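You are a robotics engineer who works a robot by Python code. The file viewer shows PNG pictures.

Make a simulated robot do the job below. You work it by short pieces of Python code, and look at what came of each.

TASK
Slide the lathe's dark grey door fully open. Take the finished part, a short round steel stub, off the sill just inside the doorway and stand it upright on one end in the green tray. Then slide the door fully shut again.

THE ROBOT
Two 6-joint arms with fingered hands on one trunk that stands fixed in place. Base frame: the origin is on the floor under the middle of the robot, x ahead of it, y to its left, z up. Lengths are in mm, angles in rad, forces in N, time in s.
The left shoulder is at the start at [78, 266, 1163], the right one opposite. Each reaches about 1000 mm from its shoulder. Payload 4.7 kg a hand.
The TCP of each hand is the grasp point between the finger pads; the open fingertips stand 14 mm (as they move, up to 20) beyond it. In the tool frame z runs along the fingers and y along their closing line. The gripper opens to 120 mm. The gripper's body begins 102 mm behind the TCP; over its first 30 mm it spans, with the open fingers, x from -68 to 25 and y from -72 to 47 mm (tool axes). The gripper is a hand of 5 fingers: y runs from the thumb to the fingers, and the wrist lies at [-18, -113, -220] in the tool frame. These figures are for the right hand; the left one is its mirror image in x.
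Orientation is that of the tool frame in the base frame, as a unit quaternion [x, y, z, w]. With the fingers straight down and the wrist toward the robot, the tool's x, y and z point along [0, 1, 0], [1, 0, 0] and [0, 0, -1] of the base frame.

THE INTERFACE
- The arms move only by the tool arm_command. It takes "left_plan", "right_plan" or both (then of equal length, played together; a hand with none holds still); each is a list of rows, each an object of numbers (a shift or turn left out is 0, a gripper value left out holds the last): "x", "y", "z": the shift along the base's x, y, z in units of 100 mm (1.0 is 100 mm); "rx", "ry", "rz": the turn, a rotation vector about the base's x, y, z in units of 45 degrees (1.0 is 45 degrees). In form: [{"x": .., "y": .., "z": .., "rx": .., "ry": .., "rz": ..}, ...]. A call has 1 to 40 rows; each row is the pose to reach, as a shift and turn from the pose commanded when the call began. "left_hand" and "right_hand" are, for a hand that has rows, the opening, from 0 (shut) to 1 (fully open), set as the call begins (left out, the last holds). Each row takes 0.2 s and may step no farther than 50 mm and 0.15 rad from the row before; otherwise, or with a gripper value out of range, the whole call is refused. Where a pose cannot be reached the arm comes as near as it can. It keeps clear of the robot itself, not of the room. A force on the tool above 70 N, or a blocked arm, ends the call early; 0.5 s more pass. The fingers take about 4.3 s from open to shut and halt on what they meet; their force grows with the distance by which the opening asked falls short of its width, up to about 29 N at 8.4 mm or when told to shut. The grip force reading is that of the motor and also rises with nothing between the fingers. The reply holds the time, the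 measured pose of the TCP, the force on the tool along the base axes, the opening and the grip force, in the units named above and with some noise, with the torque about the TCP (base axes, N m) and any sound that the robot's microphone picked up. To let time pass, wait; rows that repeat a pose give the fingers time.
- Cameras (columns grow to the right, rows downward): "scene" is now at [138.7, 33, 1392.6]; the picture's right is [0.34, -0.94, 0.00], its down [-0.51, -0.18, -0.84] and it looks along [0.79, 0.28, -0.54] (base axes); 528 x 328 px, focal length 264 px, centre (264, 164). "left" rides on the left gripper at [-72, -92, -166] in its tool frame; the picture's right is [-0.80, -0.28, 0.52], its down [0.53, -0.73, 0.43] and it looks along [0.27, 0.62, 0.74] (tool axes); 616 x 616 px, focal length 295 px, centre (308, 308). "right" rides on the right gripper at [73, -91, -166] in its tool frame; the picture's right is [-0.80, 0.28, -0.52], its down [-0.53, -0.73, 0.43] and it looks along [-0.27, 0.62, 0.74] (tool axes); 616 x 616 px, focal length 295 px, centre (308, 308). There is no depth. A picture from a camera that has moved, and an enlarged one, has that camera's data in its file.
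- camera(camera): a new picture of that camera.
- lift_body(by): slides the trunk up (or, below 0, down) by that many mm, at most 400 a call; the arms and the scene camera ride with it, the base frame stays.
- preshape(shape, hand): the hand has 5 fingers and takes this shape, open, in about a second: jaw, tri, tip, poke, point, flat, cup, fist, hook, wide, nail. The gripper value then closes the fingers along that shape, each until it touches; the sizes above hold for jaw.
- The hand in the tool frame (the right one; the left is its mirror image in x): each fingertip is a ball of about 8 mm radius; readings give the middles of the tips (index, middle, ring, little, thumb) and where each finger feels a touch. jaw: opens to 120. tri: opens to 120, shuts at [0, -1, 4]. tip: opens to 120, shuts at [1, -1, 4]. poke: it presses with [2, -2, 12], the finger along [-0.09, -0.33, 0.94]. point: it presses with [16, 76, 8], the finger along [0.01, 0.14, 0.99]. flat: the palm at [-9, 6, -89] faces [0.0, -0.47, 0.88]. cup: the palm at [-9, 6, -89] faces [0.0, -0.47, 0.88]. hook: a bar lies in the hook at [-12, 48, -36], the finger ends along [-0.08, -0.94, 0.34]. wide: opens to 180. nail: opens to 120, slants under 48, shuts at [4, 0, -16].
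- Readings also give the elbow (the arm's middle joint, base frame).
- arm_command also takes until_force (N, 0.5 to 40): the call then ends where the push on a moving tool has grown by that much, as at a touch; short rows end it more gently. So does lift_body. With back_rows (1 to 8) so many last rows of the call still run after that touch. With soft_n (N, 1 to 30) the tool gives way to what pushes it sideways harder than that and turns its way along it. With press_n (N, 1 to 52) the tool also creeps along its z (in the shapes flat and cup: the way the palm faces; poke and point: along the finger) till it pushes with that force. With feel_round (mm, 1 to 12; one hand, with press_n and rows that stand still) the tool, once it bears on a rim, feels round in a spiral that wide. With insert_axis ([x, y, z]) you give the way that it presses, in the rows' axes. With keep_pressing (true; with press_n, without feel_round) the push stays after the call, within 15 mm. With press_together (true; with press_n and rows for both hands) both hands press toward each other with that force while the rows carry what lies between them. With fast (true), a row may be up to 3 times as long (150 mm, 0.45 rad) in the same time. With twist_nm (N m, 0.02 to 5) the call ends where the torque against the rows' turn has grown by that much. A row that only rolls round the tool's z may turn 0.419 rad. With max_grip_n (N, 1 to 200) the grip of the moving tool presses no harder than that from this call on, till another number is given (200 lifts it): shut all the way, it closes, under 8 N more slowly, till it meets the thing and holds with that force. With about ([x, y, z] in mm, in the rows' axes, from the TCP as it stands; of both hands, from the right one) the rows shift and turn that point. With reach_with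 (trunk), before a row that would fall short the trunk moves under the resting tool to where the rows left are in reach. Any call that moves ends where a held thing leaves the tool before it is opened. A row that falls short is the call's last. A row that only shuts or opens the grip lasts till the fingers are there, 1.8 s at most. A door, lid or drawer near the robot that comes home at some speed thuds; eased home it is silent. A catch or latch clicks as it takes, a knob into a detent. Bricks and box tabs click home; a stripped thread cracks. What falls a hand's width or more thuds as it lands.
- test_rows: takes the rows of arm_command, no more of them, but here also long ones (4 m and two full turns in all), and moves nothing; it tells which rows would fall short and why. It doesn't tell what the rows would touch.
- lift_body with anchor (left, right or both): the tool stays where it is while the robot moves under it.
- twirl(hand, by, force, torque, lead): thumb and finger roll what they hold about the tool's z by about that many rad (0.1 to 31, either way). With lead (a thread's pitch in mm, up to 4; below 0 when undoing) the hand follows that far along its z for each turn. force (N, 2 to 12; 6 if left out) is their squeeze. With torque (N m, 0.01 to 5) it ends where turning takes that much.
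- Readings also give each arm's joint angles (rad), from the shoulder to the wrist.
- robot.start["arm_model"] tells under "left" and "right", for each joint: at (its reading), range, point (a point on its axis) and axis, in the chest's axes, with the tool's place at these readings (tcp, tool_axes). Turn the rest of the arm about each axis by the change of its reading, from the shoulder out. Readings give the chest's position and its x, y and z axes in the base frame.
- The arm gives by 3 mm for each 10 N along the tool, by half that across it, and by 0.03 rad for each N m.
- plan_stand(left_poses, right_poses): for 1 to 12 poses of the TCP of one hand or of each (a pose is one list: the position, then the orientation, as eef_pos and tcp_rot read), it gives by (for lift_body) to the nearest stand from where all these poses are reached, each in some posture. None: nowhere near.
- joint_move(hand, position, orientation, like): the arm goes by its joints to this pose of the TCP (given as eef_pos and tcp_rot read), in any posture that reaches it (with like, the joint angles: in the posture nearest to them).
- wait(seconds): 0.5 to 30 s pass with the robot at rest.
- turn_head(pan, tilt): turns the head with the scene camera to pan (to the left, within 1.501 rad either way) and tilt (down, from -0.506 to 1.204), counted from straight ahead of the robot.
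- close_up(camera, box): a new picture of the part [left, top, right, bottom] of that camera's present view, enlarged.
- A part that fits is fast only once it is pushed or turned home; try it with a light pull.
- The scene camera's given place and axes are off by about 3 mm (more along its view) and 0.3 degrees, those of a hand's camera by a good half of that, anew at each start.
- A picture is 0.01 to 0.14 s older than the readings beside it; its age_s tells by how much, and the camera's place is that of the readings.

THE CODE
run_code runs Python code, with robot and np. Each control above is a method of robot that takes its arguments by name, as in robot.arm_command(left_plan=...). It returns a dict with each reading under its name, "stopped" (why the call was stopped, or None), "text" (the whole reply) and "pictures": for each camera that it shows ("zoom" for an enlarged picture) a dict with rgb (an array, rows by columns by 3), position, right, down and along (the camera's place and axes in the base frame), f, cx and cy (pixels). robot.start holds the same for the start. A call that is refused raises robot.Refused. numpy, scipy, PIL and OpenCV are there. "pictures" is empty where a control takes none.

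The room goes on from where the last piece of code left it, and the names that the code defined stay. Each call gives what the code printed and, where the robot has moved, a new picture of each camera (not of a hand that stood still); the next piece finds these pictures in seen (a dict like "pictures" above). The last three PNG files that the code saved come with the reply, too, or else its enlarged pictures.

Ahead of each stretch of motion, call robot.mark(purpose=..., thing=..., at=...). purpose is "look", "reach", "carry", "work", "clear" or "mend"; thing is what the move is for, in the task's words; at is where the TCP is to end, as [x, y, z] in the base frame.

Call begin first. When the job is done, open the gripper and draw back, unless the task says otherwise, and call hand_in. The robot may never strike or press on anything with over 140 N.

Request:
begin()

```text
The code runs in /workdir/runs/start0.
time_s: 0.0
left_eef_pos: [450.3, 459.5, 1356.3]
left_tcp_rot: [0.707, 0.707, -0.001, -0.001]
left_contact_force: [-0.3, 0.1, 0.4]
left_ft_torque: [0.02, 0.04, -0.02]
left_grip_width: 119.7
left_gripper_force: 0.1
left_shape: jaw
left_fingertips: [[-6.4, 68.4, 4.6], [12.7, 68.1, 4.4], [33.6, 69.6, 0.2], [51.3, 66.6, -22.4], [0.7, -68.7, 2.6]]
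left_joint angles: [0.37, 2.473, 0.0, 1.78, 2.367, -1.126, 0.264]
left_elbow: [20.7, 531.8, 1494.3]
right_eef_pos: [708.6, -19.7, 1474.1]
right_tcp_rot: [0.707, 0.707, -0.001, 0.0]
right_contact_force: [0.9, 0.5, 0.5]
right_ft_torque: [-0.01, 0.05, 0.01]
right_grip_width: 119.8
right_gripper_force: 0.1
right_shape: jaw
right_fingertips: [[6.8, 67.8, 3.8], [-12.5, 68.6, 5.3], [-33.0, 69.3, 0.6], [-50.5, 66.9, -22.0], [0.2, -69.7, 3.1]]
right_joint angles: [2.154, 0.22, 0.0, 0.559, 0.255, -2.011, 0.377]
right_elbow: [427.2, -147.6, 1432.9]
trunk travel left (down, up): [-638.0, 302.0]
chest position: [3.5, 1.7, 1161.2]
chest axes: [[1.0, 0.0, -0.0034], [0.0, 1.0, -0.002], [0.0034, 0.002, 1.0]]
head pan, tilt: [0.346, 0.569]
at 0 s; pictures: scene, right, left
```

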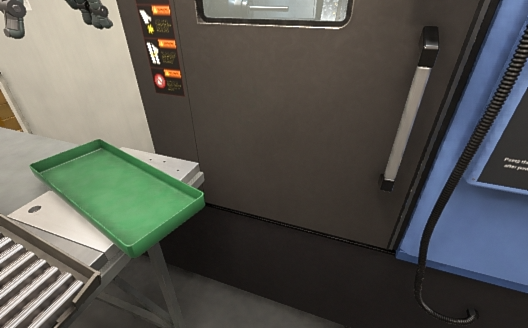

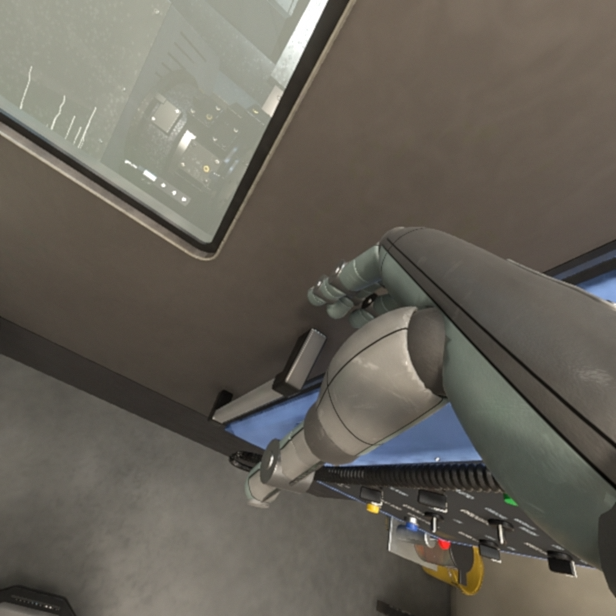

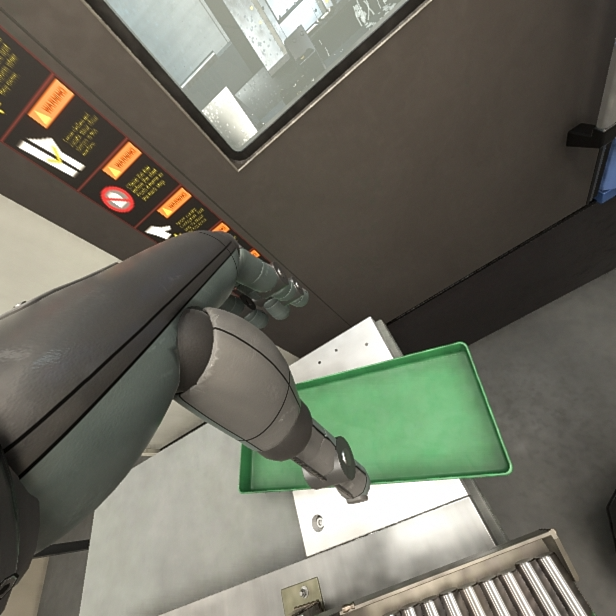

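```python
import json
s=robot.start
print(s.keys())
for k,v in s.items():
    if k not in('pictures','text'): print(k,v)
for c,p in s['pictures'].items():
    print(c,{k:(v if k!='rgb' else v.shape) for k,v in p.items()})
print([m for m in dir(robot) if not m.startswith('_')])
```

```text
dict_keys(['stopped', 'text', 'time_s', 'left_eef_pos', 'left_tcp_rot', 'left_contact_force', 'left_ft_torque', 'left_grip_width', 'left_gripper_force', 'left_shape', 'left_fingertips', 'left_joint angles', 'left_elbow', 'right_eef_pos', 'right_tcp_rot', 'right_contact_force', 'right_ft_torque', 'right_grip_width', 'right_gripper_force', 'right_shape', 'right_fingertips', 'right_joint angles', 'right_elbow', 'trunk travel left (down, up)', 'chest position', 'chest axes', 'head pan, tilt', 'pictures', 'arm_model'])
stopped None
time_s 0.0
left_eef_pos [450.3, 459.5, 1356.3]
left_tcp_rot [0.707, 0.707, -0.001, -0.001]
left_contact_force [-0.3, 0.1, 0.4]
left_ft_torque [0.02, 0.04, -0.02]
left_grip_width 119.7
left_gripper_force 0.1
left_shape jaw
left_fingertips [[-6.4, 68.4, 4.6], [12.7, 68.1, 4.4], [33.6, 69.6, 0.2], [51.3, 66.6, -22.4], [0.7, -68.7, 2.6]]
left_joint angles [0.37, 2.473, 0.0, 1.78, 2.367, -1.126, 0.264]
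left_elbow [20.7, 531.8, 1494.3]
right_eef_pos [708.6, -19.7, 1474.1]
right_tcp_rot [0.707, 0.707, -0.001, 0.0]
right_contact_force [0.9, 0.5, 0.5]
right_ft_torque [-0.01, 0.05, 0.01]
right_grip_width 119.8
right_gripper_force 0.1
right_shape jaw
right_fingertips [[6.8, 67.8, 3.8], [-12.5, 68.6, 5.3], [-33.0, 69.3, 0.6], [-50.5, 66.9, -22.0], [0.2, -69.7, 3.1]]
right_joint angles [2.154, 0.22, 0.0, 0.559, 0.255, -2.011, 0.377]
right_elbow [427.2, -147.6, 1432.9]
trunk travel left (down, up) [-638.0, 302.0]
chest position [3.5, 1.7, 1161.2]
chest axes [[1.0, 0.0, -0.0034], [0.0, 1.0, -0.002], [0.0034, 0.002, 1.0]]
head pan, tilt [0.346, 0.569]
arm_model {'left': {'at': [0.37018, 2.47383, 0.0, 1.78024, 2.36632, -1.12556, 0.26354], 'range': [[-1.15192, 2.96706], [-0.40143, 2.56563], [0.0, 0.0], [0.03491, 2.51327], [-2.86234, 2.86234], [-2.00713, 2.00713], [-3.00197, 3.00197]], 'point': [[66.0, 188.9, 0.9], [74.1, 264.0, 2.6], [47.5, 344.6, 98.5], [15.5, 529.1, 333.7], [114.8, 523.7, 379.1], [326.3, 471.4, 420.1], [359.6, 471.5, 376.4]], 'axis': [[0.001, -0.9547, -0.2974], [0.9311, -0.1076, 0.3486], [0.0, 0.0, 0.0], [0.2999, 0.7699, -0.5634], [-0.9539, 0.2361, -0.1852], [-0.2075, -0.9649, -0.1611], [-0.6065, -0.0024, 0.7951]], 'slides': [False, False, False, False, False, False, False], 'tcp': [441.0, 454.2, 200.4], 'tool_axes': [[0.0003, 1.0, 0.0032], [1.0, -0.0003, 0.0058], [0.0058, 0.0032, -1.0]]}, 'right': {'at': [2.15374, 0.22009, 0.0, 0.55816, 0.25534, -2.00992, 0.37751], 'range': [[-1.15192, 2.96706], [-0.40143, 2.56563], [0.0, 0.0], [0.03491, 2.51327], [-2.86234, 2.86234], [-2.00713, 2.00713], [-3.00197, 3.00197]], 'point': [[66.0, -193.6, 0.2], [84.6, -259.0, 33.2], [190.9, -228.6, 97.7], [421.2, -149.7, 274.1], [493.6, -117.8, 349.5], [584.8, -44.4, 537.8], [618.1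, -44.3, 494.1]], 'axis': [[-0.001, -0.9559, 0.2936], [0.5532, -0.2451, -0.7962], [0.0, 0.0, 0.0], [0.0654, -0.94, 0.3349], [0.4114, 0.3311, 0.8492], [0.293, -0.9303, 0.2208], [0.6063, 0.0022, -0.7952]], 'slides': [False, False, False, False, False, False, False], 'tcp': [699.5, -26.0, 318.2], 'tool_axes': [[0.0001, 1.0, 0.0028], [1.0, -0.0001, 0.0056], [0.0056, 0.0028, -1.0]]}}
scene {'position': array([ 138.7,   33. , 1392.6]), 'right': array([ 3.382e-01, -9.411e-01,  7.000e-04]), 'down': array([-0.5096, -0.1838, -0.8405]), 'along': array([ 0.7911,  0.2839, -0.5417]), 'f': 263.9, 'cx': 264.0, 'cy': 164.0, 'age_s': 0.049, 'rgb': (328, 528, 3)}
right {'position': array([ 619. ,   53.1, 1640.4]), 'right': array([ 0.279 , -0.8017,  0.5287]), 'down': array([-0.7326, -0.5336, -0.4226]), 'along': array([ 0.6209, -0.2693, -0.7362]), 'f': 294.7, 'cx': 308.0, 'cy': 308.0, 'age_s': 0.05, 'rgb': (616, 616, 3)}
left {'position': array([ 358.6,  387.1, 1522.4]), 'right': array([-0.2801, -0.8046, -0.5236]), 'down': array([-0.7338,  0.5311, -0.4236]), 'along': array([ 0.6189,  0.2657, -0.7391]), 'f': 294.7, 'cx': 308.0, 'cy': 308.0, 'age_s': 0.019, 'rgb': (616, 616, 3)}
['Refused', 'start']
at 0 s; pictures: none, as the robot has not moved
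```

```python
from PIL import Image, ImageDraw
import cv2
from scipy.spatial.transform import Rotation as R
P0=s['pictures']
def save(p,name,scale=1):
    im=Image.fromarray(np.asarray(p['rgb']).astype(np.uint8))
    if scale!=1: im=im.resize((int(im.width*scale),int(im.height*scale)),Image.LANCZOS)
    im.save(name)
def ray(p,u,v):
    d=np.array(p['along'])+np.array(p['right'])*(u-p['cx'])/p['f']+np.array(p['down'])*(v-p['cy'])/p['f']
    return np.array(p['position'],float),d/np.linalg.norm(d)
def tri(*obs):
    A=np.zeros((3,3));b=np.zeros(3);rs=[]
    for p,u,v in obs:
        o,d=ray(p,u,v);M=np.eye(3)-np.outer(d,d);A+=M;b+=M@o;rs.append((o,M))
    x=np.linalg.solve(A,b)
    return x.round(1),[round(float(np.linalg.norm(M@(x-o))),1) for o,M in rs]
def proj(p,X):
    d=np.array(X,float)-np.array(p['position']);z=d@np.array(p['along'])
    return np.array([p['cx']+p['f']*(d@np.array(p['right']))/z,p['cy']+p['f']*(d@np.array(p['down']))/z])
def hit(p,u,v,n,c):
    o,d=ray(p,u,v);n=np.array(n,float);t=(c-n@o)/(n@d);return (o+t*d).round(1)
z1=robot.close_up(camera='scene',box=[340,10,480,210])['pictures']['zoom']
z2=robot.close_up(camera='right',box=[190,300,350,460])['pictures']['zoom']
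z3=robot.close_up(camera='left',box=[496,60,616,220])['pictures']['zoom']
for z in (z1,z2,z3): print({k:(v if k!='rgb' else v.shape) for k,v in z.items()})
```

```text
{'position': array([ 138.7,   33. , 1392.6]), 'right': array([ 3.382e-01, -9.411e-01,  7.000e-04]), 'down': array([-0.5096, -0.1838, -0.8405]), 'along': array([ 0.7911,  0.2839, -0.5417]), 'f': 432.7, 'cx': 95.0, 'cy': 252.6, 'age_s': 0.049, 'rgb': (328, 528, 3)}
{'position': array([ 619. ,   53.1, 1640.4]), 'right': array([ 0.279 , -0.8017,  0.5287]), 'down': array([-0.7326, -0.5336, -0.4226]), 'along': array([ 0.6209, -0.2693, -0.7362]), 'f': 1134.8, 'cx': 454.3, 'cy': 30.8, 'age_s': 0.05, 'rgb': (616, 616, 3)}
{'position': array([ 358.6,  387.1, 1522.4]), 'right': array([-0.2801, -0.8046, -0.5236]), 'down': array([-0.7338,  0.5311, -0.4236]), 'along': array([ 0.6189,  0.2657, -0.7391]), 'f': 1134.8, 'cx': -569.8, 'cy': 954.8, 'age_s': 0.019, 'rgb': (616, 616, 3)}
at 0 s; pictures: 002_zoom.png, 003_zoom.png, 004_zoom.png
```

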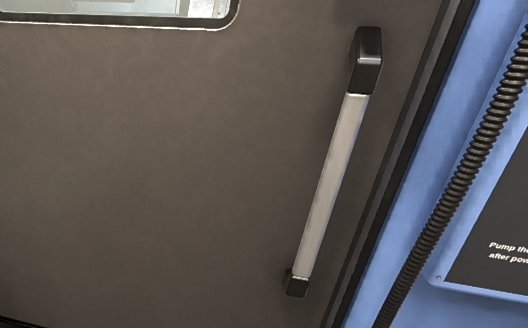

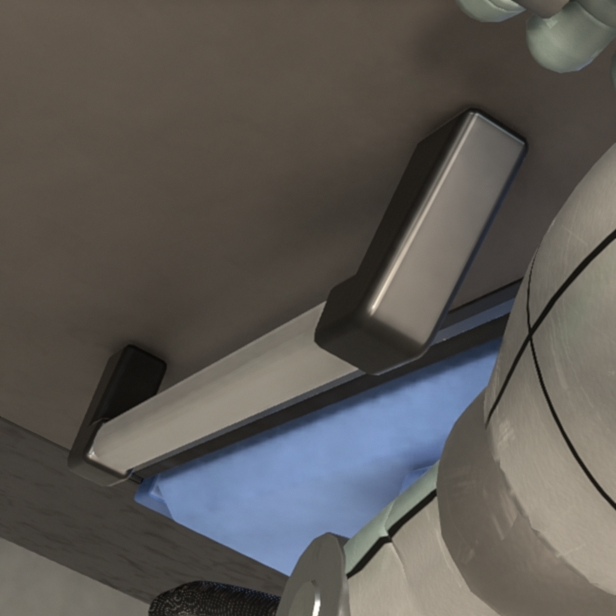

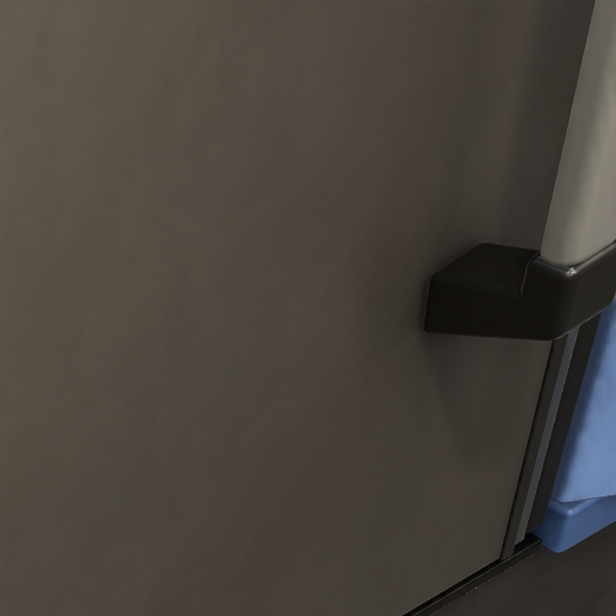

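```python
def cu(cam,box): return robot.close_up(camera=cam,box=box)['pictures']['zoom']
za=cu('scene',[385,20,473,75]); zb=cu('scene',[345,155,433,210]); zc=cu('scene',[350,220,438,275])
print(tri((z1,360,27),(z2,471,110)), tri((z1,381,28),(z2,527,143)))
print(tri((z1,356,59),(z2,369,312)), tri((z1,383,61),(z2,428,347)))
print(tri((z1,290,279),(z2,88,456),(z3,570,271)))
print(tri((z1,287,268),(z2,128,346),(z3,484,244)))
```

```text
(array([ 851. ,  -76.7, 1334.2]), [1.1, 1.1]) (array([ 852.5, -101.7, 1333.8]), [0.8, 0.8])
(array([ 777.4,  -74.1, 1306.9]), [1.9, 1.9]) (array([ 777.6, -101.3, 1305.6]), [0.0, 0.0])
(array([777.8, -75.7, 978.8]), [2.9, 1.9, 1.1])
(array([838. , -76.6, 964.4]), [5.4, 8.4, 9.7])
at 0 s; pictures: 005_zoom.png, 006_zoom.png, 007_zoom.png
```

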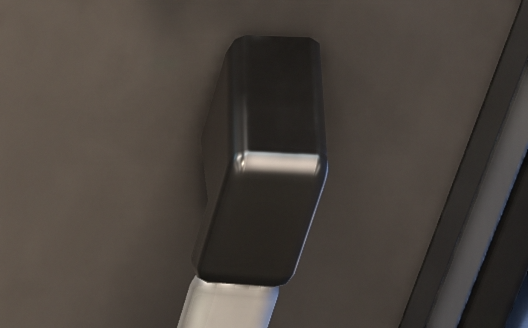

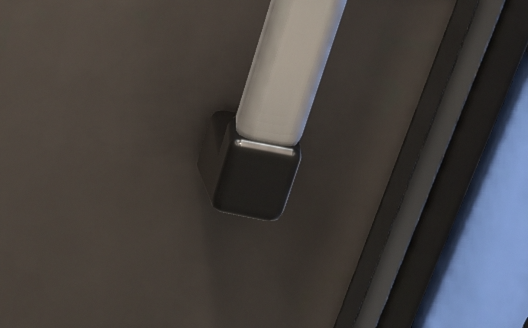

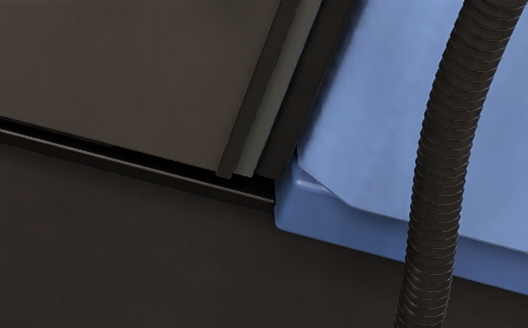

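```python
S,Rr,L=P0['scene'],P0['right'],P0['left']
print('win LL',tri((S,197,23),(L,238,167)))
print('win LR',tri((S,346,26),(Rr,210,259)))
print('door corner',tri((zc,224,177),(z3,506,558)))
print('tray corners')
for a,b in [((100,139),None),((204,194),(465,343)),((130,248),(511,470)),((30,166),(240,491))]:
    if b: print(tri((S,*a),(L,*b)))
for uv in [(205,203),(300,227),(390,250),(170,0),(198,165),(118,0),(155,150),(485,0),(500,0)]:
    print(uv,hit(S,*uv,[1,0,0],851))
for uv in [(238,167),(388,323),(590,203),(228,215),(318,320)]:
    print(uv,hit(L,*uv,[1,0,0],851))
zd=cu('scene',[20,120,230,270]); ze=cu('scene',[100,0,300,124]); zf=cu('left',[230,280,530,580])
```

```text
win LL (array([ 849.8,  483.9, 1326. ]), [1.2, 1.2])
win LR (array([ 859.1,   86.1, 1329.4]), [1.2, 1.2])
door corner (array([ 848.5, -161.3,  652.4]), [2.2, 2.2])
tray corners
(array([551.6, 335.8, 989.1]), [2.4, 2.4])
(array([368.4, 388. , 984.4]), [0.9, 0.9])
(array([498.4, 861.2, 986.4]), [1.5, 1.5])
(205, 203) [851.  552.8 651.5]
(300, 227) [851.  144.1 653.7]
(390, 250) [ 851.  -171.1  654.3]
(170, 0) [ 851.   562.1 1378.4]
(198, 165) [851.  557.2 841.6]
(118, 0) [ 851.   743.8 1377.3]
(155, 150) [851.  749.4 870.4]
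(485, 0) [ 851.  -166.7 1383. ]
(500, 0) [ 851.  -191.  1383.1]
(238, 167) [ 851.   483.4 1326.7]
(388, 323) [851.  459.5 643. ]
(590, 203) [ 851.  -170.5  646.5]
(228, 215) [ 851.   555.3 1276.2]
(318, 320) [851.  608.  864.7]
at 0 s; pictures: 008_zoom.png, 009_zoom.png, 010_zoom.png
```

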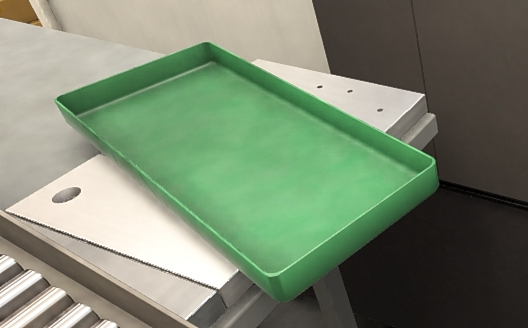

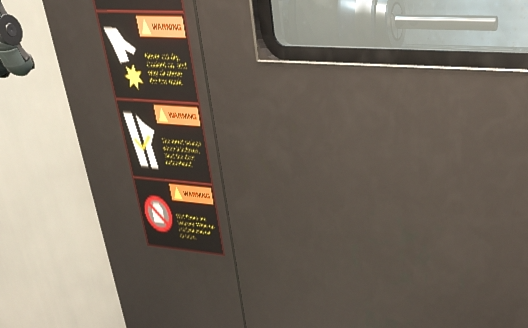

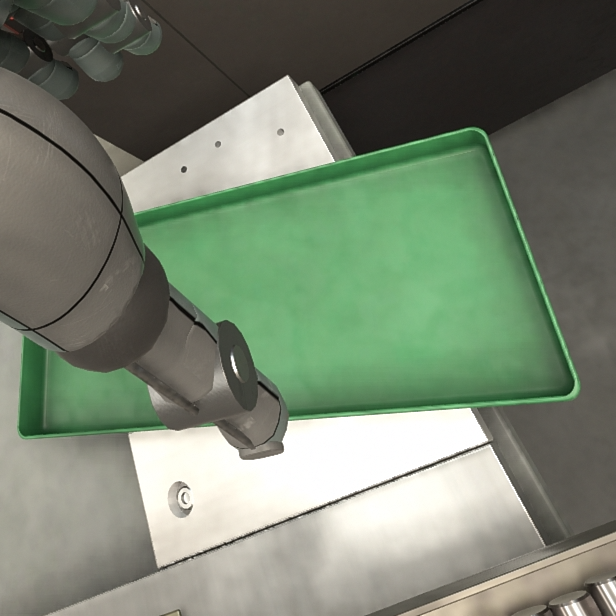

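```python
from scipy.optimize import least_squares
AM=s['arm_model']
def fk(hand,q,chest=None,axes=None,full=False):
    m=AM[hand]
    chest=np.array(s['chest position'] if chest is None else chest,float)
    C=np.array(s['chest axes'] if axes is None else axes,float).T
    Rt=np.eye(3);t=np.zeros(3);pts=[]
    for i in range(7):
        p=np.array(m['point'][i]);a=np.array(m['axis'][i],float)
        pts.append(chest+C@(Rt@p+t))
        if np.linalg.norm(a)<.5: continue
        Ri=R.from_rotvec(a/np.linalg.norm(a)*(q[i]-m['at'][i])).as_matrix()
        t=t+Rt@(p-Ri@p);Rt=Rt@Ri
    pos=chest+C@(Rt@np.array(m['tcp'])+t)
    Ro=C@Rt@np.array(m['tool_axes']).T
    return (pos,Ro,np.array(pts)) if full else (pos,Ro)
IDX=[0,1,3,4,5,6]
def ik(hand,pos,Ro,q0,chest=None):
    rg=np.array(AM[hand]['range'])[IDX]
    def f(x):
        q=np.zeros(7);q[IDX]=x
        p,r=fk(hand,q,chest)
        return np.r_[(p-pos)/200,R.from_matrix(r@Ro.T).as_rotvec()]
    x0=np.clip(np.array(q0,float)[IDX],rg[:,0]+1e-4,rg[:,1]-1e-4)
    r=least_squares(f,x0,bounds=(rg[:,0],rg[:,1]),max_nfev=60)
    q=np.zeros(7);q[IDX]=r.x
    return q,np.linalg.norm(r.fun)
def allik(hand,pos,Ro,chest=None,n=25):
    rg=np.array(AM[hand]['range']);rng=np.random.default_rng(0);out=[]
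    for _ in range(n):
        q,e=ik(hand,np.array(pos,float),Ro,rng.uniform(rg[:,0],rg[:,1]),chest)
        if e<2e-3 and not any(np.abs(q-o).max()<.05 for o in out): out.append(q)
    return out
np.set_printoptions(precision=2,suppress=True,linewidth=160)
print(fk('left',s['left_joint angles'],full=True))
def Rh(yaw=0,pitch=0):
    B=np.array([[0,0,-1],[0,1,0],[1,0,0]],float).T
    return (R.from_euler('z',yaw,degrees=True)*R.from_euler('y',pitch,degrees=True)).as_matrix()@B
for yaw in (0,-20):
  for y in (-88,200,520,650):
    for q in allik('left',[790,y,1170],Rh(yaw)):
        print(yaw,y,q,fk('left',q,full=True)[2][3])
print('table corner',tri((zd,425,94),(zf,289,75)),'plate corner',tri((zd,6,210),(zf,160,567)),tri((zd,218,290),(zf,492,442)))
print('tray',tri((zd,436,161),(zf,483,130)),tri((zd,272,276),(zf,577,396)),tri((zd,56,100),(zf,20,436)))
```

```text
(array([ 445.19,  456.27, 1358.98]), array([[ 0.,  1.,  0.],
       [ 1., -0., -0.],
       [-0.,  0., -1.]]), array([[  69.5 ,  190.6 , 1161.5 ],
       [  77.61,  265.71, 1163.02],
       [  51.38,  346.58, 1258.79],
       [  20.28,  531.74, 1493.6 ],
       [ 119.74,  526.46, 1538.67],
       [ 331.37,  474.25, 1579.08],
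       [ 364.5 ,  474.2 , 1535.25]]))
0 200 [ 0.82 -0.19  0.    1.83 -1.08 -1.26  2.01] [384.99 142.24 887.28]
0 200 [ 0.82 -0.19  0.    1.83  2.06  1.26 -1.13] [385.02 142.37 887.25]
0 520 [ 0.65  0.67  0.    1.87 -0.33 -1.29  2.28] [349.98 500.07 927.76]
0 520 [ 0.65  0.67  0.    1.87  2.81  1.29 -0.86] [349.95 500.13 927.78]
0 650 [ 0.57  0.94  0.    1.67 -0.13 -1.06  2.44] [294.24 588.91 982.56]
-20 200 [ 0.76 -0.    0.    2.   -0.53 -1.24  1.85] [388.94 223.28 868.78]
-20 200 [ 0.76 -0.    0.    2.    2.61  1.24 -1.29] [388.94 223.37 868.77]
-20 520 [ 0.55  0.9   0.    1.84  0.11 -0.95  2.29] [291.64 579.49 964.09]
-20 650 [ 0.48  1.11  0.    1.57 -2.82  0.63 -0.85] [ 244.39  633.82 1020.69]
-20 650 [ 0.48  1.11  0.    1.57  0.32 -0.63  2.29] [ 244.38  633.84 1020.73]
table corner (array([717.7, 458.5, 950.5]), [2.6, 2.6]) plate corner (array([361. , 755.8, 954. ]), [2.0, 2.0]) (array([359.4, 457.7, 951.8]), [1.4, 1.4])
tray (array([550.5, 335.9, 990.9]), [2.5, 2.5]) (array([366.6, 389.4, 990. ]), [2.2, 2.2]) (array([496.7, 859.8, 988.4]), [2.6, 2.6])
at 0 s; pictures: none, as the robot has not moved
```

```python
print('conveyor corner',tri((S,100,273),(L,553,530)))
print('table edge',hit(L,90,530,[0,0,1],945),hit(L,205,425,[0,0,1],945),hit(S,0,128,[0,0,1],945))
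def Rg(yaw=0,pitch=0,flip=False):
    r=Rh(yaw,pitch)
    return r@R.from_euler('z',np.pi).as_matrix() if flip else r
ch0=np.array(s['chest position'])
import time;t0=time.time()
for dz in (0,200):
 for flip in (False,True):
  for yaw in (0,-20,-40):
    for y in (-88,250,600):
        sol=allik('left',[790,y,1200],Rg(yaw,0,flip),ch0+[0,0,dz],n=10)
        for q in sol: print(dz,flip,yaw,y,q,fk('left',q,ch0+[0,0,dz],full=True)[2][3].round())
print(time.time()-t0)
```

```text
conveyor corner (array([301.5, 385.2, 998.6]), [1.6, 1.6])
table edge [ 593.8 1472.4  945. ] [697.8 991.2 945. ] [ 685.2 1341.5  945. ]
0 False 0 250 [ 0.86 -0.04  0.    1.89 -0.93 -1.36  1.96] [414. 199. 901.]
0 False 0 250 [ 0.86 -0.04  0.    1.89  2.21  1.36 -1.18] [414. 199. 901.]
0 False 0 600 [ 0.65  0.88  0.    1.76 -0.15 -1.2   2.36] [324. 566. 980.]
0 False -20 250 [ 0.8   0.17  0.    2.03 -0.39 -1.34  1.89] [412. 293. 892.]
0 False -20 250 [ 0.8   0.17  0.    2.03  2.75  1.34 -1.25] [411. 293. 892.]
0 False -20 600 [ 0.54  1.08  0.    1.69 -2.86  0.79 -0.84] [ 265.  623. 1019.]
0 False -20 600 [ 0.54  1.08  0.    1.69  0.28 -0.79  2.3 ] [ 265.  623. 1019.]
0 False -40 600 [ 0.53  1.16  0.    1.46 -1.99  0.46 -1.57] [ 250.  641. 1048.]
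0 False -40 600 [ 0.53  1.16  0.    1.46  1.15 -0.46  1.57] [ 250.  641. 1048.]
0 True 0 -88 [ 0.99 -0.26  0.    1.75  0.21 -1.12 -1.69] [409.  97. 941.]
0 True 0 250 [ 0.8   0.62  0.    1.9   0.98 -0.97 -1.54] [398. 468. 959.]
0 True 0 250 [ 0.8   0.62  0.    1.9  -2.16  0.97  1.6 ] [398. 468. 959.]
0 True 0 600 [ 0.69  1.17  0.    1.18  2.19 -0.93 -2.52] [ 283.  633. 1080.]
0 True 0 600 [ 0.69  1.17  0.    1.18 -0.96  0.93  0.63] [ 283.  633. 1080.]
0 True -20 -88 [ 1.02 -0.05  0.    1.66 -2.35  1.11  1.29] [447. 177. 954.]
0 True -20 -88 [ 1.02 -0.05  0.    1.66  0.79 -1.11 -1.86] [447. 177. 954.]
0 True -20 250 [ 0.83  0.72  0.    1.65 -1.49  0.98  1.1 ] [396. 499. 990.]
0 True -20 250 [ 0.83  0.72  0.    1.65  1.65 -0.98 -2.04] [396. 500. 990.]
0 True -20 600 [ 1.06  1.08  0.    0.51 -0.96  1.6   0.3 ] [ 371.  584. 1146.]
0 True -20 600 [ 1.06  1.08  0.    0.51  2.18 -1.6  -2.84] [ 371.  584. 1146.]
0 True -40 -88 [ 1.09  0.1   0.    1.41 -1.78  1.16  0.97] [475. 229. 991.]
0 True -40 -88 [ 1.09  0.1   0.    1.41  1.36 -1.16 -2.17] [475. 229. 991.]
0 True -40 250 [ 0.95  0.71  0.    1.28 -1.09  1.32  0.72] [ 426.  485. 1030.]
0 True -40 250 [ 0.95  0.71  0.    1.28  2.05 -1.32 -2.43] [ 426.  485. 1030.]
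200 False 0 250 [ 0.51 -0.16  0.    1.75 -1.15 -0.98  2.3 ] [ 297.  179. 1005.]
200 False 0 250 [ 0.51 -0.16  0.    1.75  2.    0.98 -0.84] [ 297.  179. 1005.]
200 False 0 600 [ 0.4   0.67  0.    1.63 -0.49 -0.89  2.58] [ 263.  516. 1070.]
200 False 0 600 [ 0.4   0.67  0.    1.63  2.65  0.89 -0.56] [ 263.  516. 1070.]
200 False -20 250 [ 0.44  0.02  0.    1.89 -0.57 -0.84  2.02] [284. 259. 988.]
200 False -20 250 [ 0.44  0.02  0.    1.89  2.57  0.84 -1.12] [284. 259. 988.]
200 False -20 600 [ 0.33  0.83  0.    1.56 -0.09 -0.49  2.45] [ 226.  573. 1105.]
200 False -40 250 [ 0.42  0.26  0.    1.87  0.05 -0.71  1.79] [282. 358. 998.]
200 False -40 600 [ 0.36  0.93  0.    1.32 -1.58  0.24 -2.22] [ 228.  599. 1140.]
200 False -40 600 [ 0.36  0.93  0.    1.32  1.56 -0.24  0.92] [ 228.  599. 1140.]
200 True 0 -88 [ 0.61 -0.38  0.    1.65  0.36 -0.79 -2.11] [ 298.   83. 1044.]
200 True 0 -88 [ 0.61 -0.38  0.    1.65 -2.78  0.79  1.03] [ 298.   83. 1044.]
200 True 0 250 [ 0.48  0.43  0.    1.82  1.08 -0.75 -1.98] [ 304.  426. 1037.]
200 True 0 250 [ 0.48  0.43  0.    1.82 -2.06  0.75  1.16] [ 304.  426. 1037.]
200 True 0 600 [ 0.49  0.99  0.    1.09  2.32 -0.92 -2.91] [ 263.  606. 1180.]
200 True 0 600 [ 0.49  0.99  0.    1.09 -0.82  0.92  0.23] [ 263.  606. 1180.]
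200 True -20 -88 [ 0.69 -0.17  0.    1.57 -2.22  0.95  0.83] [ 350.  163. 1047.]
200 True -20 -88 [ 0.69 -0.17  0.    1.57  0.92 -0.95 -2.31] [ 350.  163. 1047.]
200 True -20 250 [ 0.56  0.55  0.    1.56 -1.41  0.94  0.67] [ 327.  466. 1078.]
200 True -20 250 [ 0.56  0.55  0.    1.56  1.73 -0.94 -2.47] [ 327.  466. 1078.]
200 True -40 -88 [ 0.81 -0.01  0.    1.31 -1.73  1.14  0.57] [ 404.  217. 1086.]
200 True -40 -88 [ 0.81 -0.    0.    1.31  1.41 -1.14 -2.57] [ 404.  217. 1086.]
200 True -40 250 [ 0.72  0.58  0.    1.18 -1.11  1.36  0.37] [ 379.  462. 1128.]
200 True -40 250 [ 0.72  0.58  0.    1.18  2.03 -1.36 -2.77] [ 379.  462. 1128.]
10.772679090499878
at 0 s; pictures: none, as the robot has not moved
```

```python
robot.mark(purpose='look',thing="lathe's dark grey door",at=s['left_eef_pos'])
r=robot.turn_head(pan=0.55,tilt=-0.05)
print(r['text'])
```

```text
time_s: 1.4
left_eef_pos: [450.3, 459.2, 1356.1]
left_tcp_rot: [0.707, 0.707, -0.001, 0.0]
left_contact_force: [0.1, -0.1, -0.1]
left_ft_torque: [0.01, -0.01, 0.02]
left_grip_width: 119.7
left_gripper_force: 0.2
left_shape: jaw
left_fingertips: [[-6.4, 68.4, 4.6], [12.7, 68.1, 4.4], [33.6, 69.6, 0.2], [51.3, 66.6, -22.4], [0.7, -68.7, 2.6]]
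left_joint angles: [0.368, 2.475, 0.0, 1.78, 2.368, -1.126, 0.264]
left_elbow: [20.7, 531.8, 1494.3]
right_eef_pos: [709.0, -20.9, 1474.3]
right_tcp_rot: [0.707, 0.707, -0.001, 0.0]
right_contact_force: [0.0, 0.2, -0.6]
right_ft_torque: [0.02, -0.03, -0.04]
right_grip_width: 119.8
right_gripper_force: 0.0
right_shape: jaw
right_fingertips: [[6.8, 67.8, 3.8], [-12.5, 68.6, 5.3], [-33.0, 69.3, 0.6], [-50.5, 66.9, -22.0], [0.2, -69.7, 3.1]]
right_joint angles: [2.152, 0.22, 0.0, 0.562, 0.255, -2.014, 0.377]
right_elbow: [426.9, -149.4, 1433.5]
trunk travel left (down, up): [-638.0, 302.0]
chest position: [3.4, 1.7, 1161.2]
chest axes: [[1.0, 0.0, -0.0034], [0.0, 1.0, -0.002], [0.0034, 0.002, 1.0]]
head pan, tilt: [0.548, -0.051]
at 1 s; pictures: scene
```

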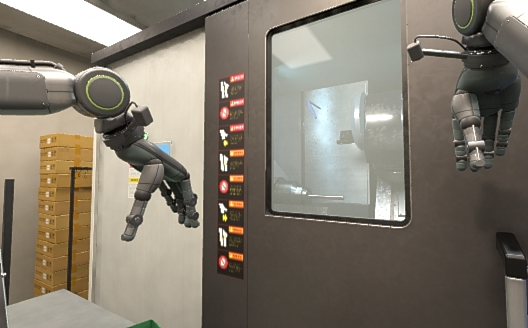

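```python
S2=seen['scene'];print({k:v for k,v in S2.items() if k!='rgb'})
print(hit(S2,205,14,[1,0,0],851),hit(S2,92,55,[1,0,0],851),hit(L,302,600,[0,0,1],950))
print(ray(S2,9,180),ray(S2,7,305),hit(S2,7,305,[0,0,1],945))
zg=cu('scene',[0,160,110,328]); zh=cu('left',[240,496,400,616])
```

```text
{'position': array([ 130.5,   49.1, 1449.6]), 'right': array([ 0.52, -0.85,  0.  ]), 'down': array([ 0.04,  0.02, -1.  ]), 'along': array([0.85, 0.52, 0.05]), 'f': 263.9, 'cx': 264.0, 'cy': 164.0, 'age_s': 0.025}
[ 851.   753.8 2071.3] [ 851.  1598.2 2117.7] [307.5 790.1 950. ]
(array([ 130.5,   49.1, 1449.6]), array([ 0.25,  0.97, -0.01])) (array([ 130.5,   49.1, 1449.6]), array([ 0.25,  0.91, -0.33])) [ 510.9 1465.4  945. ]
at 1 s; pictures: 013_zoom.png, 014_zoom.png
```

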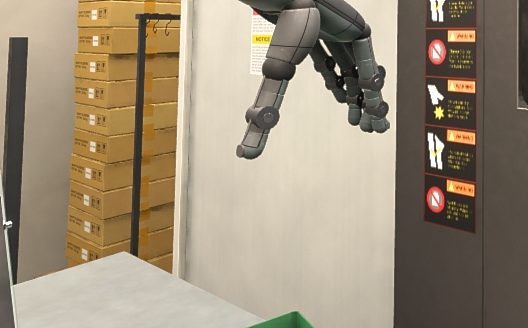

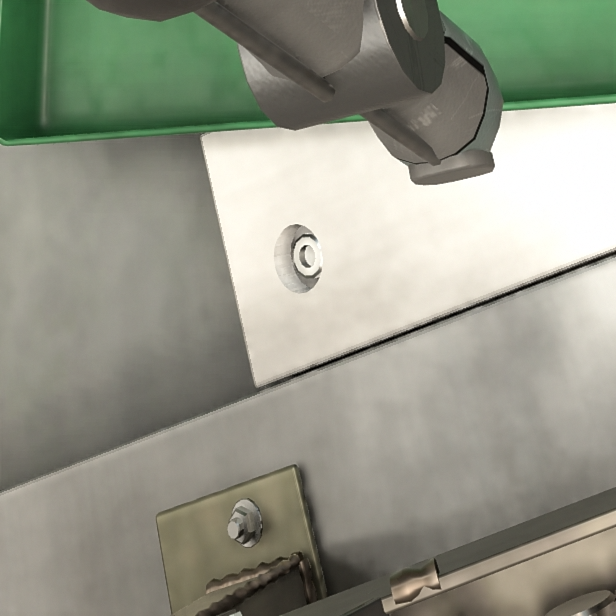

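```python
robot.mark(purpose='look',thing="green tray",at=s['left_eef_pos'])
r=robot.turn_head(pan=1.2,tilt=0.35)
```

```text
at 3 s; pictures: scene
```

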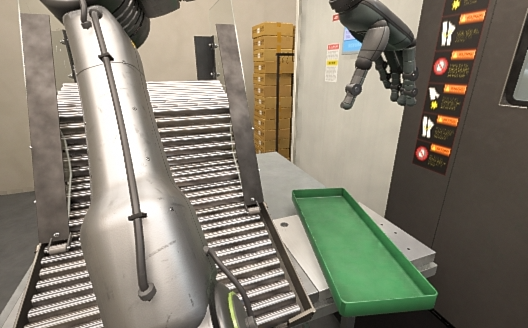

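```python
S3=seen['scene'];print({k:v for k,v in S3.items() if k!='rgb'})
zi=cu('scene',[170,0,330,240]); zj=cu('scene',[0,0,160,328]); zk=cu('scene',[200,180,440,328])
print('conv corner',tri((S3,312,311),(L,553,530),(S,100,273)))
print('bracket',tri((S3,261,205),(zh,412,580)))
print('tray far corners',tri((S3,293,191),(zf,20,436)),hit(S3,343,188,[0,0,1],989),hit(S3,437,293,[0,0,1],989),hit(S3,341,306,[0,0,1],989))
for uv in [(233,25),(216,25),(210,5),(262,200),(245,200)]:
    print(uv,hit(S3,*uv,[0,1,0],690),hit(S3,*uv,[1,0,0],300))
```

```text
{'position': array([  88.5,   89.6, 1412.7]), 'right': array([ 0.93, -0.36, -0.  ]), 'down': array([-0.13, -0.32, -0.94]), 'along': array([ 0.34,  0.87, -0.35]), 'f': 263.9, 'cx': 264.0, 'cy': 164.0, 'age_s': 0.021}
conv corner (array([300.1, 386.8, 998.3]), [4.1, 0.8, 3.6])
bracket (array([ 297.2,  636.7, 1084.7]), [4.9, 4.9])
tray far corners (array([495.6, 856.2, 991.8]), [2.7, 2.7]) [683.8 812.4 989. ] [555.2 341.8 989. ] [358.6 386.1 989. ]
(233, 25) [ 252.7  690.  1494.8] [ 300.   862.8 1518.4]
(216, 25) [ 216.8  690.  1493.2] [ 300.  1079.3 1545.3]
(210, 5) [ 207.1  690.  1528.3] [ 300.  1160.4 1618.8]
(262, 200) [ 315.4  690.  1071.4] [ 300.   649.2 1094.6]
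(245, 200) [ 267.2  690.  1080.8] [ 300.   800.4 1019.8]
at 3 s; pictures: 017_zoom.png, 018_zoom.png, 019_zoom.png
```

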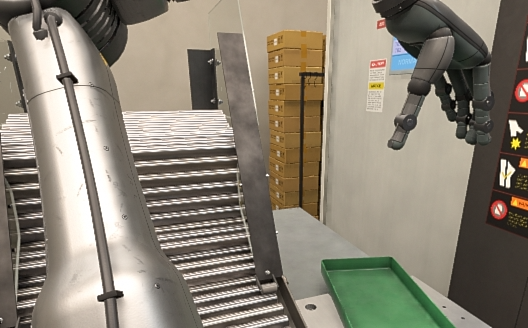

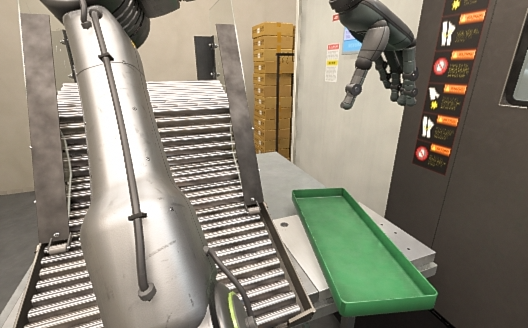

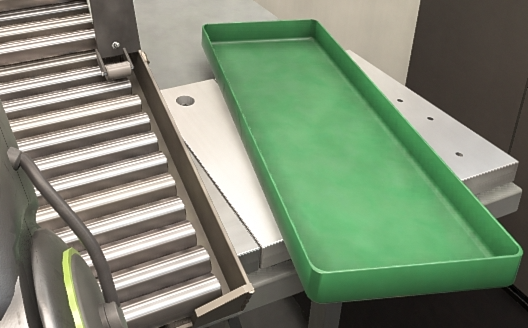

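```python
print(hit(S3,40,235,[0,1,0],650),[hit(S3,22,45,[0,1,0],y) for y in (650,750,860)], tri((zg,8,223),(zi,267,175)))
def segd(P,a,b):
    a=np.array(a,float);b=np.array(b,float);t=np.clip((P-a)@(b-a)/((b-a)@(b-a)),0,1);return np.linalg.norm(P-(a+t[:,None]*(b-a)),axis=1).min()
OBS={'rail':((300,386,1000),(297,640,1088)),'guard':((280,640,1088),(280,840,1520)),'trayA':((366,389,990),(497,860,990)),'trayB':((366,389,990),(551,336,990)),'trayC':((551,336,990),(684,812,990)),'roll1':((200,386,990),(200,640,1075)),'roll2':((100,386,990),(100,640,1075)),'roll3':((0,386,990),(0,640,1075)),'tab':((360,455,953),(720,455,953))}
def clear(pts):
    P=np.vstack([np.linspace(pts[1],pts[3],12),np.linspace(pts[3],pts[4],4),np.linspace(pts[4],pts[5],8)])
    d={k:segd(P,*v) for k,v in OBS.items()};k=min(d,key=d.get);return k,round(d[k])
for dz in (220,290):
  for yaw,pitch in ((0,0),(-10,0),(0,15),(-10,15),(0,25)):
    q=np.array([.6,-.3,0,1.6,.6,-.8,-2.1]);print('--',dz,yaw,pitch)
    for y in (-88,100,250,400,520,640):
        q,e=ik('left',np.array([795,y,1190.]),Rg(yaw,pitch,True),q,ch0+[0,0,dz])
        pts=fk('left',q,ch0+[0,0,dz],full=True)[2]
        print(y,q,round(e,3),pts[3].round(),clear(pts))
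```

```text
[-159.9  650.  1107.8] [array([-101.1,  650. , 1445.6]), array([-134.9,  750. , 1451.5]), array([-172.2,  860. , 1457.9])] (array([ 318.6,  772.6, 1253.9]), [0.6, 0.6])
-- 220 0 0
-88 [ 0.58 -0.37  0.    1.6   0.42 -0.72 -2.18] 0.0 [ 291.   88. 1056.] ('rail', 294)
100 [ 0.51  0.03  0.    1.79  0.74 -0.82 -2.06] 0.0 [ 309.  260. 1022.] ('rail', 128)
250 [ 0.45  0.41  0.    1.76  1.13 -0.71 -2.09] 0.0 [ 295.  417. 1046.] ('rail', 34)
400 [ 0.41  0.72  0.    1.57  1.72 -0.64 -2.44] 0.0 [ 264.  532. 1105.] ('rail', 56)
520 [ 0.43  0.88  0.    1.3   2.16 -0.76 -2.81] 0.0 [ 256.  582. 1155.] ('guard', 72)
640 [ 0.55  0.97  0.    0.88  2.33 -1.04 -3.  ] 0.035 [ 282.  599. 1207.] ('guard', 73)
-- 220 -10 0
-88 [ 0.61 -0.27  0.    1.57  0.7  -0.82 -2.29] 0.0 [ 316.  127. 1054.] ('rail', 260)
100 [ 0.54  0.14  0.    1.72  1.06 -0.87 -2.21] 0.0 [ 325.  301. 1034.] ('rail', 95)
250 [ 0.49  0.48  0.    1.65  1.49 -0.79 -2.35] 0.0 [ 305.  443. 1066.] ('rail', 44)
400 [ 0.47  0.75  0.    1.42  1.99 -0.84 -2.69] 0.0 [ 281.  539. 1124.] ('rail', 69)
520 [ 0.52  0.88  0.    1.09  2.27 -1.05 -2.94] 0.0 [ 286.  577. 1174.] ('guard', 88)
640 [ 0.66  0.98  0.    0.69  2.28 -1.28 -3.  ] 0.112 [ 312.  592. 1232.] ('guard', 100)
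-- 220 0 15
-88 [ 0.69 -0.34  0.    1.62  0.25 -1.   -1.81] 0.0 [ 326.   93. 1078.] ('rail', 295)
100 [ 0.61  0.07  0.    1.81  0.62 -1.09 -1.73] 0.0 [ 347.  269. 1049.] ('trayB', 134)
250 [ 0.54  0.45  0.    1.78  1.   -0.97 -1.74] 0.0 [ 327.  428. 1075.] ('rail', 63)
400 [ 0.49  0.76  0.    1.6   1.47 -0.84 -2.  ] 0.0 [ 288.  543. 1133.] ('rail', 75)
520 [ 0.49  0.93  0.    1.32  1.87 -0.89 -2.36] 0.0 [ 273.  590. 1182.] ('guard', 82)
640 [ 0.62  1.01  0.    0.86  2.09 -1.13 -2.69] 0.0 [ 298.  602. 1233.] ('guard', 89)
-- 220 -10 15
-88 [ 0.72 -0.24  0.    1.59  0.52 -1.06 -1.92] 0.0 [ 349.  131. 1078.] ('rail', 267)
100 [ 0.63  0.17  0.    1.74  0.9  -1.1  -1.86] 0.0 [ 359.  308. 1062.] ('trayB', 107)
250 [ 0.57  0.52  0.    1.67  1.3  -1.   -1.97] 0.0 [ 335.  451. 1094.] ('rail', 76)
400 [ 0.54  0.79  0.    1.44  1.74 -0.98 -2.27] 0.0 [ 302.  547. 1151.] ('rail', 90)
520 [ 0.58  0.92  0.    1.12  2.01 -1.13 -2.57] 0.0 [ 300.  583. 1199.] ('guard', 100)
640 [ 0.86  0.98  0.    0.4   2.03 -1.48 -2.95] 0.0 [ 360.  576. 1286.] ('guard', 154)
-- 220 0 25
-88 [ 0.78 -0.3   0.    1.59  0.23 -1.17 -1.62] 0.0 [ 356.  102. 1098.] ('rail', 296)
100 [ 0.69  0.11  0.    1.78  0.62 -1.26 -1.56] 0.0 [ 375.  276. 1073.] ('trayB', 134)
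250 [ 0.62  0.47  0.    1.76  0.99 -1.14 -1.59] 0.0 [ 353.  431. 1098.] ('rail', 95)
400 [ 0.56  0.78  0.    1.57  1.41 -1.01 -1.82] 0.0 [ 311.  542. 1153.] ('rail', 94)
520 [ 0.57  0.94  0.    1.29  1.73 -1.03 -2.14] 0.0 [ 294.  588. 1200.] ('guard', 95)
640 [ 0.71  1.01  0.    0.81  1.91 -1.23 -2.5 ] 0.0 [ 318.  598. 1254.] ('guard', 111)
-- 290 0 0
-88 [ 0.5  -0.37  0.    1.49  0.59 -0.59 -2.38] 0.0 [ 270.   95. 1110.] ('rail', 313)
100 [ 0.43  0.01  0.    1.68  0.88 -0.71 -2.28] 0.0 [ 278.  254. 1075.] ('rail', 153)
250 [ 0.39  0.35  0.    1.65  1.28 -0.65 -2.35] 0.0 [ 269.  399. 1094.] ('rail', 90)
400 [ 0.37  0.64  0.    1.46  1.84 -0.65 -2.69] 0.0 [ 253.  509. 1147.] ('rail', 98)
520 [ 0.41  0.8   0.    1.18  2.22 -0.81 -3.  ] 0.0 [ 256.  559. 1197.] ('guard', 102)
640 [ 0.51  0.92  0.    0.86  2.28 -1.   -3.  ] 0.124 [ 277.  587. 1252.] ('guard', 92)
-- 290 -10 0
-88 [ 0.54 -0.27  0.    1.46  0.85 -0.73 -2.5 ] 0.0 [ 293.  131. 1108.] ('rail', 277)
100 [ 0.47  0.1   0.    1.61  1.18 -0.8  -2.44] 0.0 [ 297.  292. 1086.] ('rail', 127)
250 [ 0.43  0.42  0.    1.54  1.6  -0.78 -2.58] 0.0 [ 285.  424. 1113.] ('rail', 96)
400 [ 0.43  0.67  0.    1.3   2.05 -0.88 -2.88] 0.0 [ 274.  518. 1168.] ('rail', 112)
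520 [ 0.49  0.82  0.    1.02  2.23 -1.06 -3.  ] 0.056 [ 283.  560. 1220.] ('guard', 116)
640 [ 0.59  0.93  0.    0.71  2.24 -1.21 -3.  ] 0.204 [ 302.  584. 1273.] ('guard', 111)
-- 290 0 15
-88 [ 0.59 -0.35  0.    1.54  0.32 -0.86 -1.94] 0.0 [ 298.   96. 1127.] ('rail', 317)
100 [ 0.51  0.04  0.    1.73  0.67 -0.97 -1.88] 0.0 [ 311.  261. 1094.] ('rail', 157)
250 [ 0.46  0.39  0.    1.7   1.04 -0.88 -1.91] 0.0 [ 299.  410. 1116.] ('rail', 101)
400 [ 0.43  0.69  0.    1.51  1.52 -0.8  -2.19] 0.0 [ 273.  522. 1171.] ('rail', 120)
520 [ 0.45  0.85  0.    1.23  1.91 -0.88 -2.52] 0.0 [ 268.  571. 1221.] ('guard', 110)
640 [ 0.61  0.93  0.    0.73  2.11 -1.15 -2.86] 0.0 [ 307.  584. 1279.] ('guard', 117)
-- 290 -10 15
-88 [ 0.63 -0.25  0.    1.51  0.58 -0.95 -2.07] 0.0 [ 321.  132. 1126.] ('rail', 285)
100 [ 0.55  0.13  0.    1.66  0.95 -1.01 -2.03] 0.0 [ 327.  298. 1106.] ('rail', 140)
250 [ 0.5   0.46  0.    1.59  1.34 -0.95 -2.14] 0.0 [ 311.  434. 1135.] ('rail', 113)
400 [ 0.49  0.72  0.    1.36  1.77 -0.97 -2.44] 0.0 [ 291.  528. 1190.] ('rail', 133)
520 [ 0.55  0.85  0.    1.02  2.02 -1.14 -2.72] 0.0 [ 299.  566. 1241.] ('guard', 127)
640 [ 0.77  0.93  0.    0.44  2.05 -1.41 -3.  ] 0.056 [ 349.  571. 1317.] ('guard', 156)
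-- 290 0 25
-88 [ 0.67 -0.32  0.    1.53  0.26 -1.03 -1.73] 0.0 [ 326.  102. 1143.] ('rail', 318)
100 [ 0.59  0.07  0.    1.72  0.63 -1.14 -1.69] 0.0 [ 339.  267. 1113.] ('rail', 168)
250 [ 0.53  0.41  0.    1.69  0.99 -1.05 -1.73] 0.0 [ 324.  415. 1135.] ('rail', 121)
400 [ 0.49  0.71  0.    1.5   1.42 -0.95 -1.97] 0.0 [ 294.  525. 1189.] ('rail', 133)
520 [ 0.52  0.87  0.    1.22  1.75 -1.   -2.29] 0.0 [ 287.  572. 1238.] ('guard', 122)
640 [ 0.68  0.95  0.    0.7   1.93 -1.22 -2.66] 0.0 [ 323.  583. 1299.] ('guard', 137)
at 3 s; pictures: none, as the robot has not moved
```

```python
print('bar left face',hit(z3,541,250,[0,1,0],-77),hit(z3,575,262,[0,1,0],-77),hit(z3,428,282,[0,1,0],-75),hit(z3,424,330,[0,1,0],-75),hit(z3,595,0,[0,1,0],-77))
print('right cam',hit(z2,325,302,[0,1,0],-77),hit(z2,362,372,[1,0,0],780),hit(z2,105,422,[0,1,0],-77),hit(z2,130,471,[1,0,0],780))
print('scene',hit(za,192,282,[1,0,0],782),hit(za,279,288,[1,0,0],782),hit(zb,237,125,[1,0,0],782),hit(zb,303,135,[1,0,0],782))
print('blue corner',tri((zc,277,228),(z3,553,552)))
print('cable low',tri((S,445,322),(Rr,232,461)))
ch=ch0+[0,0,295];Rd=Rg(-5,15,True)
pre=np.array([797,-88,1190.])-90*Rd[:,2]
qa=np.array(s['left_joint angles']);qb,e=ik('left',pre,Rd,[.6,-.3,0,1.6,.6,-.8,-2.1],ch);print(pre,qb,e)
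pa=fk('left',qa,ch)[0]
for t in np.linspace(0,1,11):
    p,Ro,pts=fk('left',qa+(qb-qa)*t,ch,full=True)
    print(round(t,1),p.round(),pts[3].round(),pts[5].round(),clear(pts),round(segd(p[None],pa,pre)))
```

```text
bar left face [794.8 -77.  983.8] [776.9 -77.  984.4] [851.9 -75.  943.2] [849.9 -75.  913. ] [ 795.9  -77.  1098.3]
right cam [ 795.3  -77.  1258.2] [ 780.  -102.2 1254.3] [797.  -77.  982.2] [ 780.  -101.8  981.8]
scene [ 782.   -73.4 1264.8] [ 782.  -100.4 1264.9] [782.  -74.5 988.5] [ 782.  -101.3  989.6]
blue corner (array([ 848.2, -197.3,  624.3]), [1.1, 1.1])
cable low (array([ 796.7, -358.3,  439.3]), [37.3, 37.3])
[ 710.4   -80.42 1213.29] [ 0.45 -0.4   0.    1.83  0.42 -1.13 -2.05] 0.056829929378326476
0.0 [ 445.  456. 1654.] [  20.  532. 1789.] [ 331.  474. 1874.] ('guard', 471) 0
0.1 [ 481.  514. 1583.] [  59.  614. 1707.] [ 366.  547. 1801.] ('guard', 348) 97
0.2 [ 525.  545. 1499.] [ 103.  667. 1606.] [ 405.  593. 1711.] ('guard', 231) 188
0.3 [ 574.  545. 1409.] [ 150.  686. 1495.] [ 446.  609. 1612.] ('guard', 152) 262
0.4 [ 623.  514. 1321.] [ 195.  671. 1383.] [ 485.  592. 1513.] ('guard', 111) 313
0.5 [ 668.  454. 1245.] [ 234.  621. 1278.] [ 519.  546. 1421.] ('guard', 105) 335
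0.6 [ 704.  368. 1188.] [ 264.  542. 1190.] [ 544.  474. 1345.] ('guard', 132) 325
0.7 [ 729.  264. 1153.] [ 282.  440. 1125.] [ 558.  381. 1291.] ('rail', 101) 283
0.8 [ 739.  150. 1146.] [ 286.  324. 1088.] [ 560.  276. 1262.] ('rail', 109) 212
0.9 [ 735.   34. 1166.] [ 275.  202. 1084.] [ 549.  168. 1261.] ('rail', 204) 117
1.0 [ 715.  -75. 1213.] [ 250.   85. 1110.] [ 524.   65. 1288.] ('rail', 324) 7
at 3 s; pictures: none, as the robot has not moved
```

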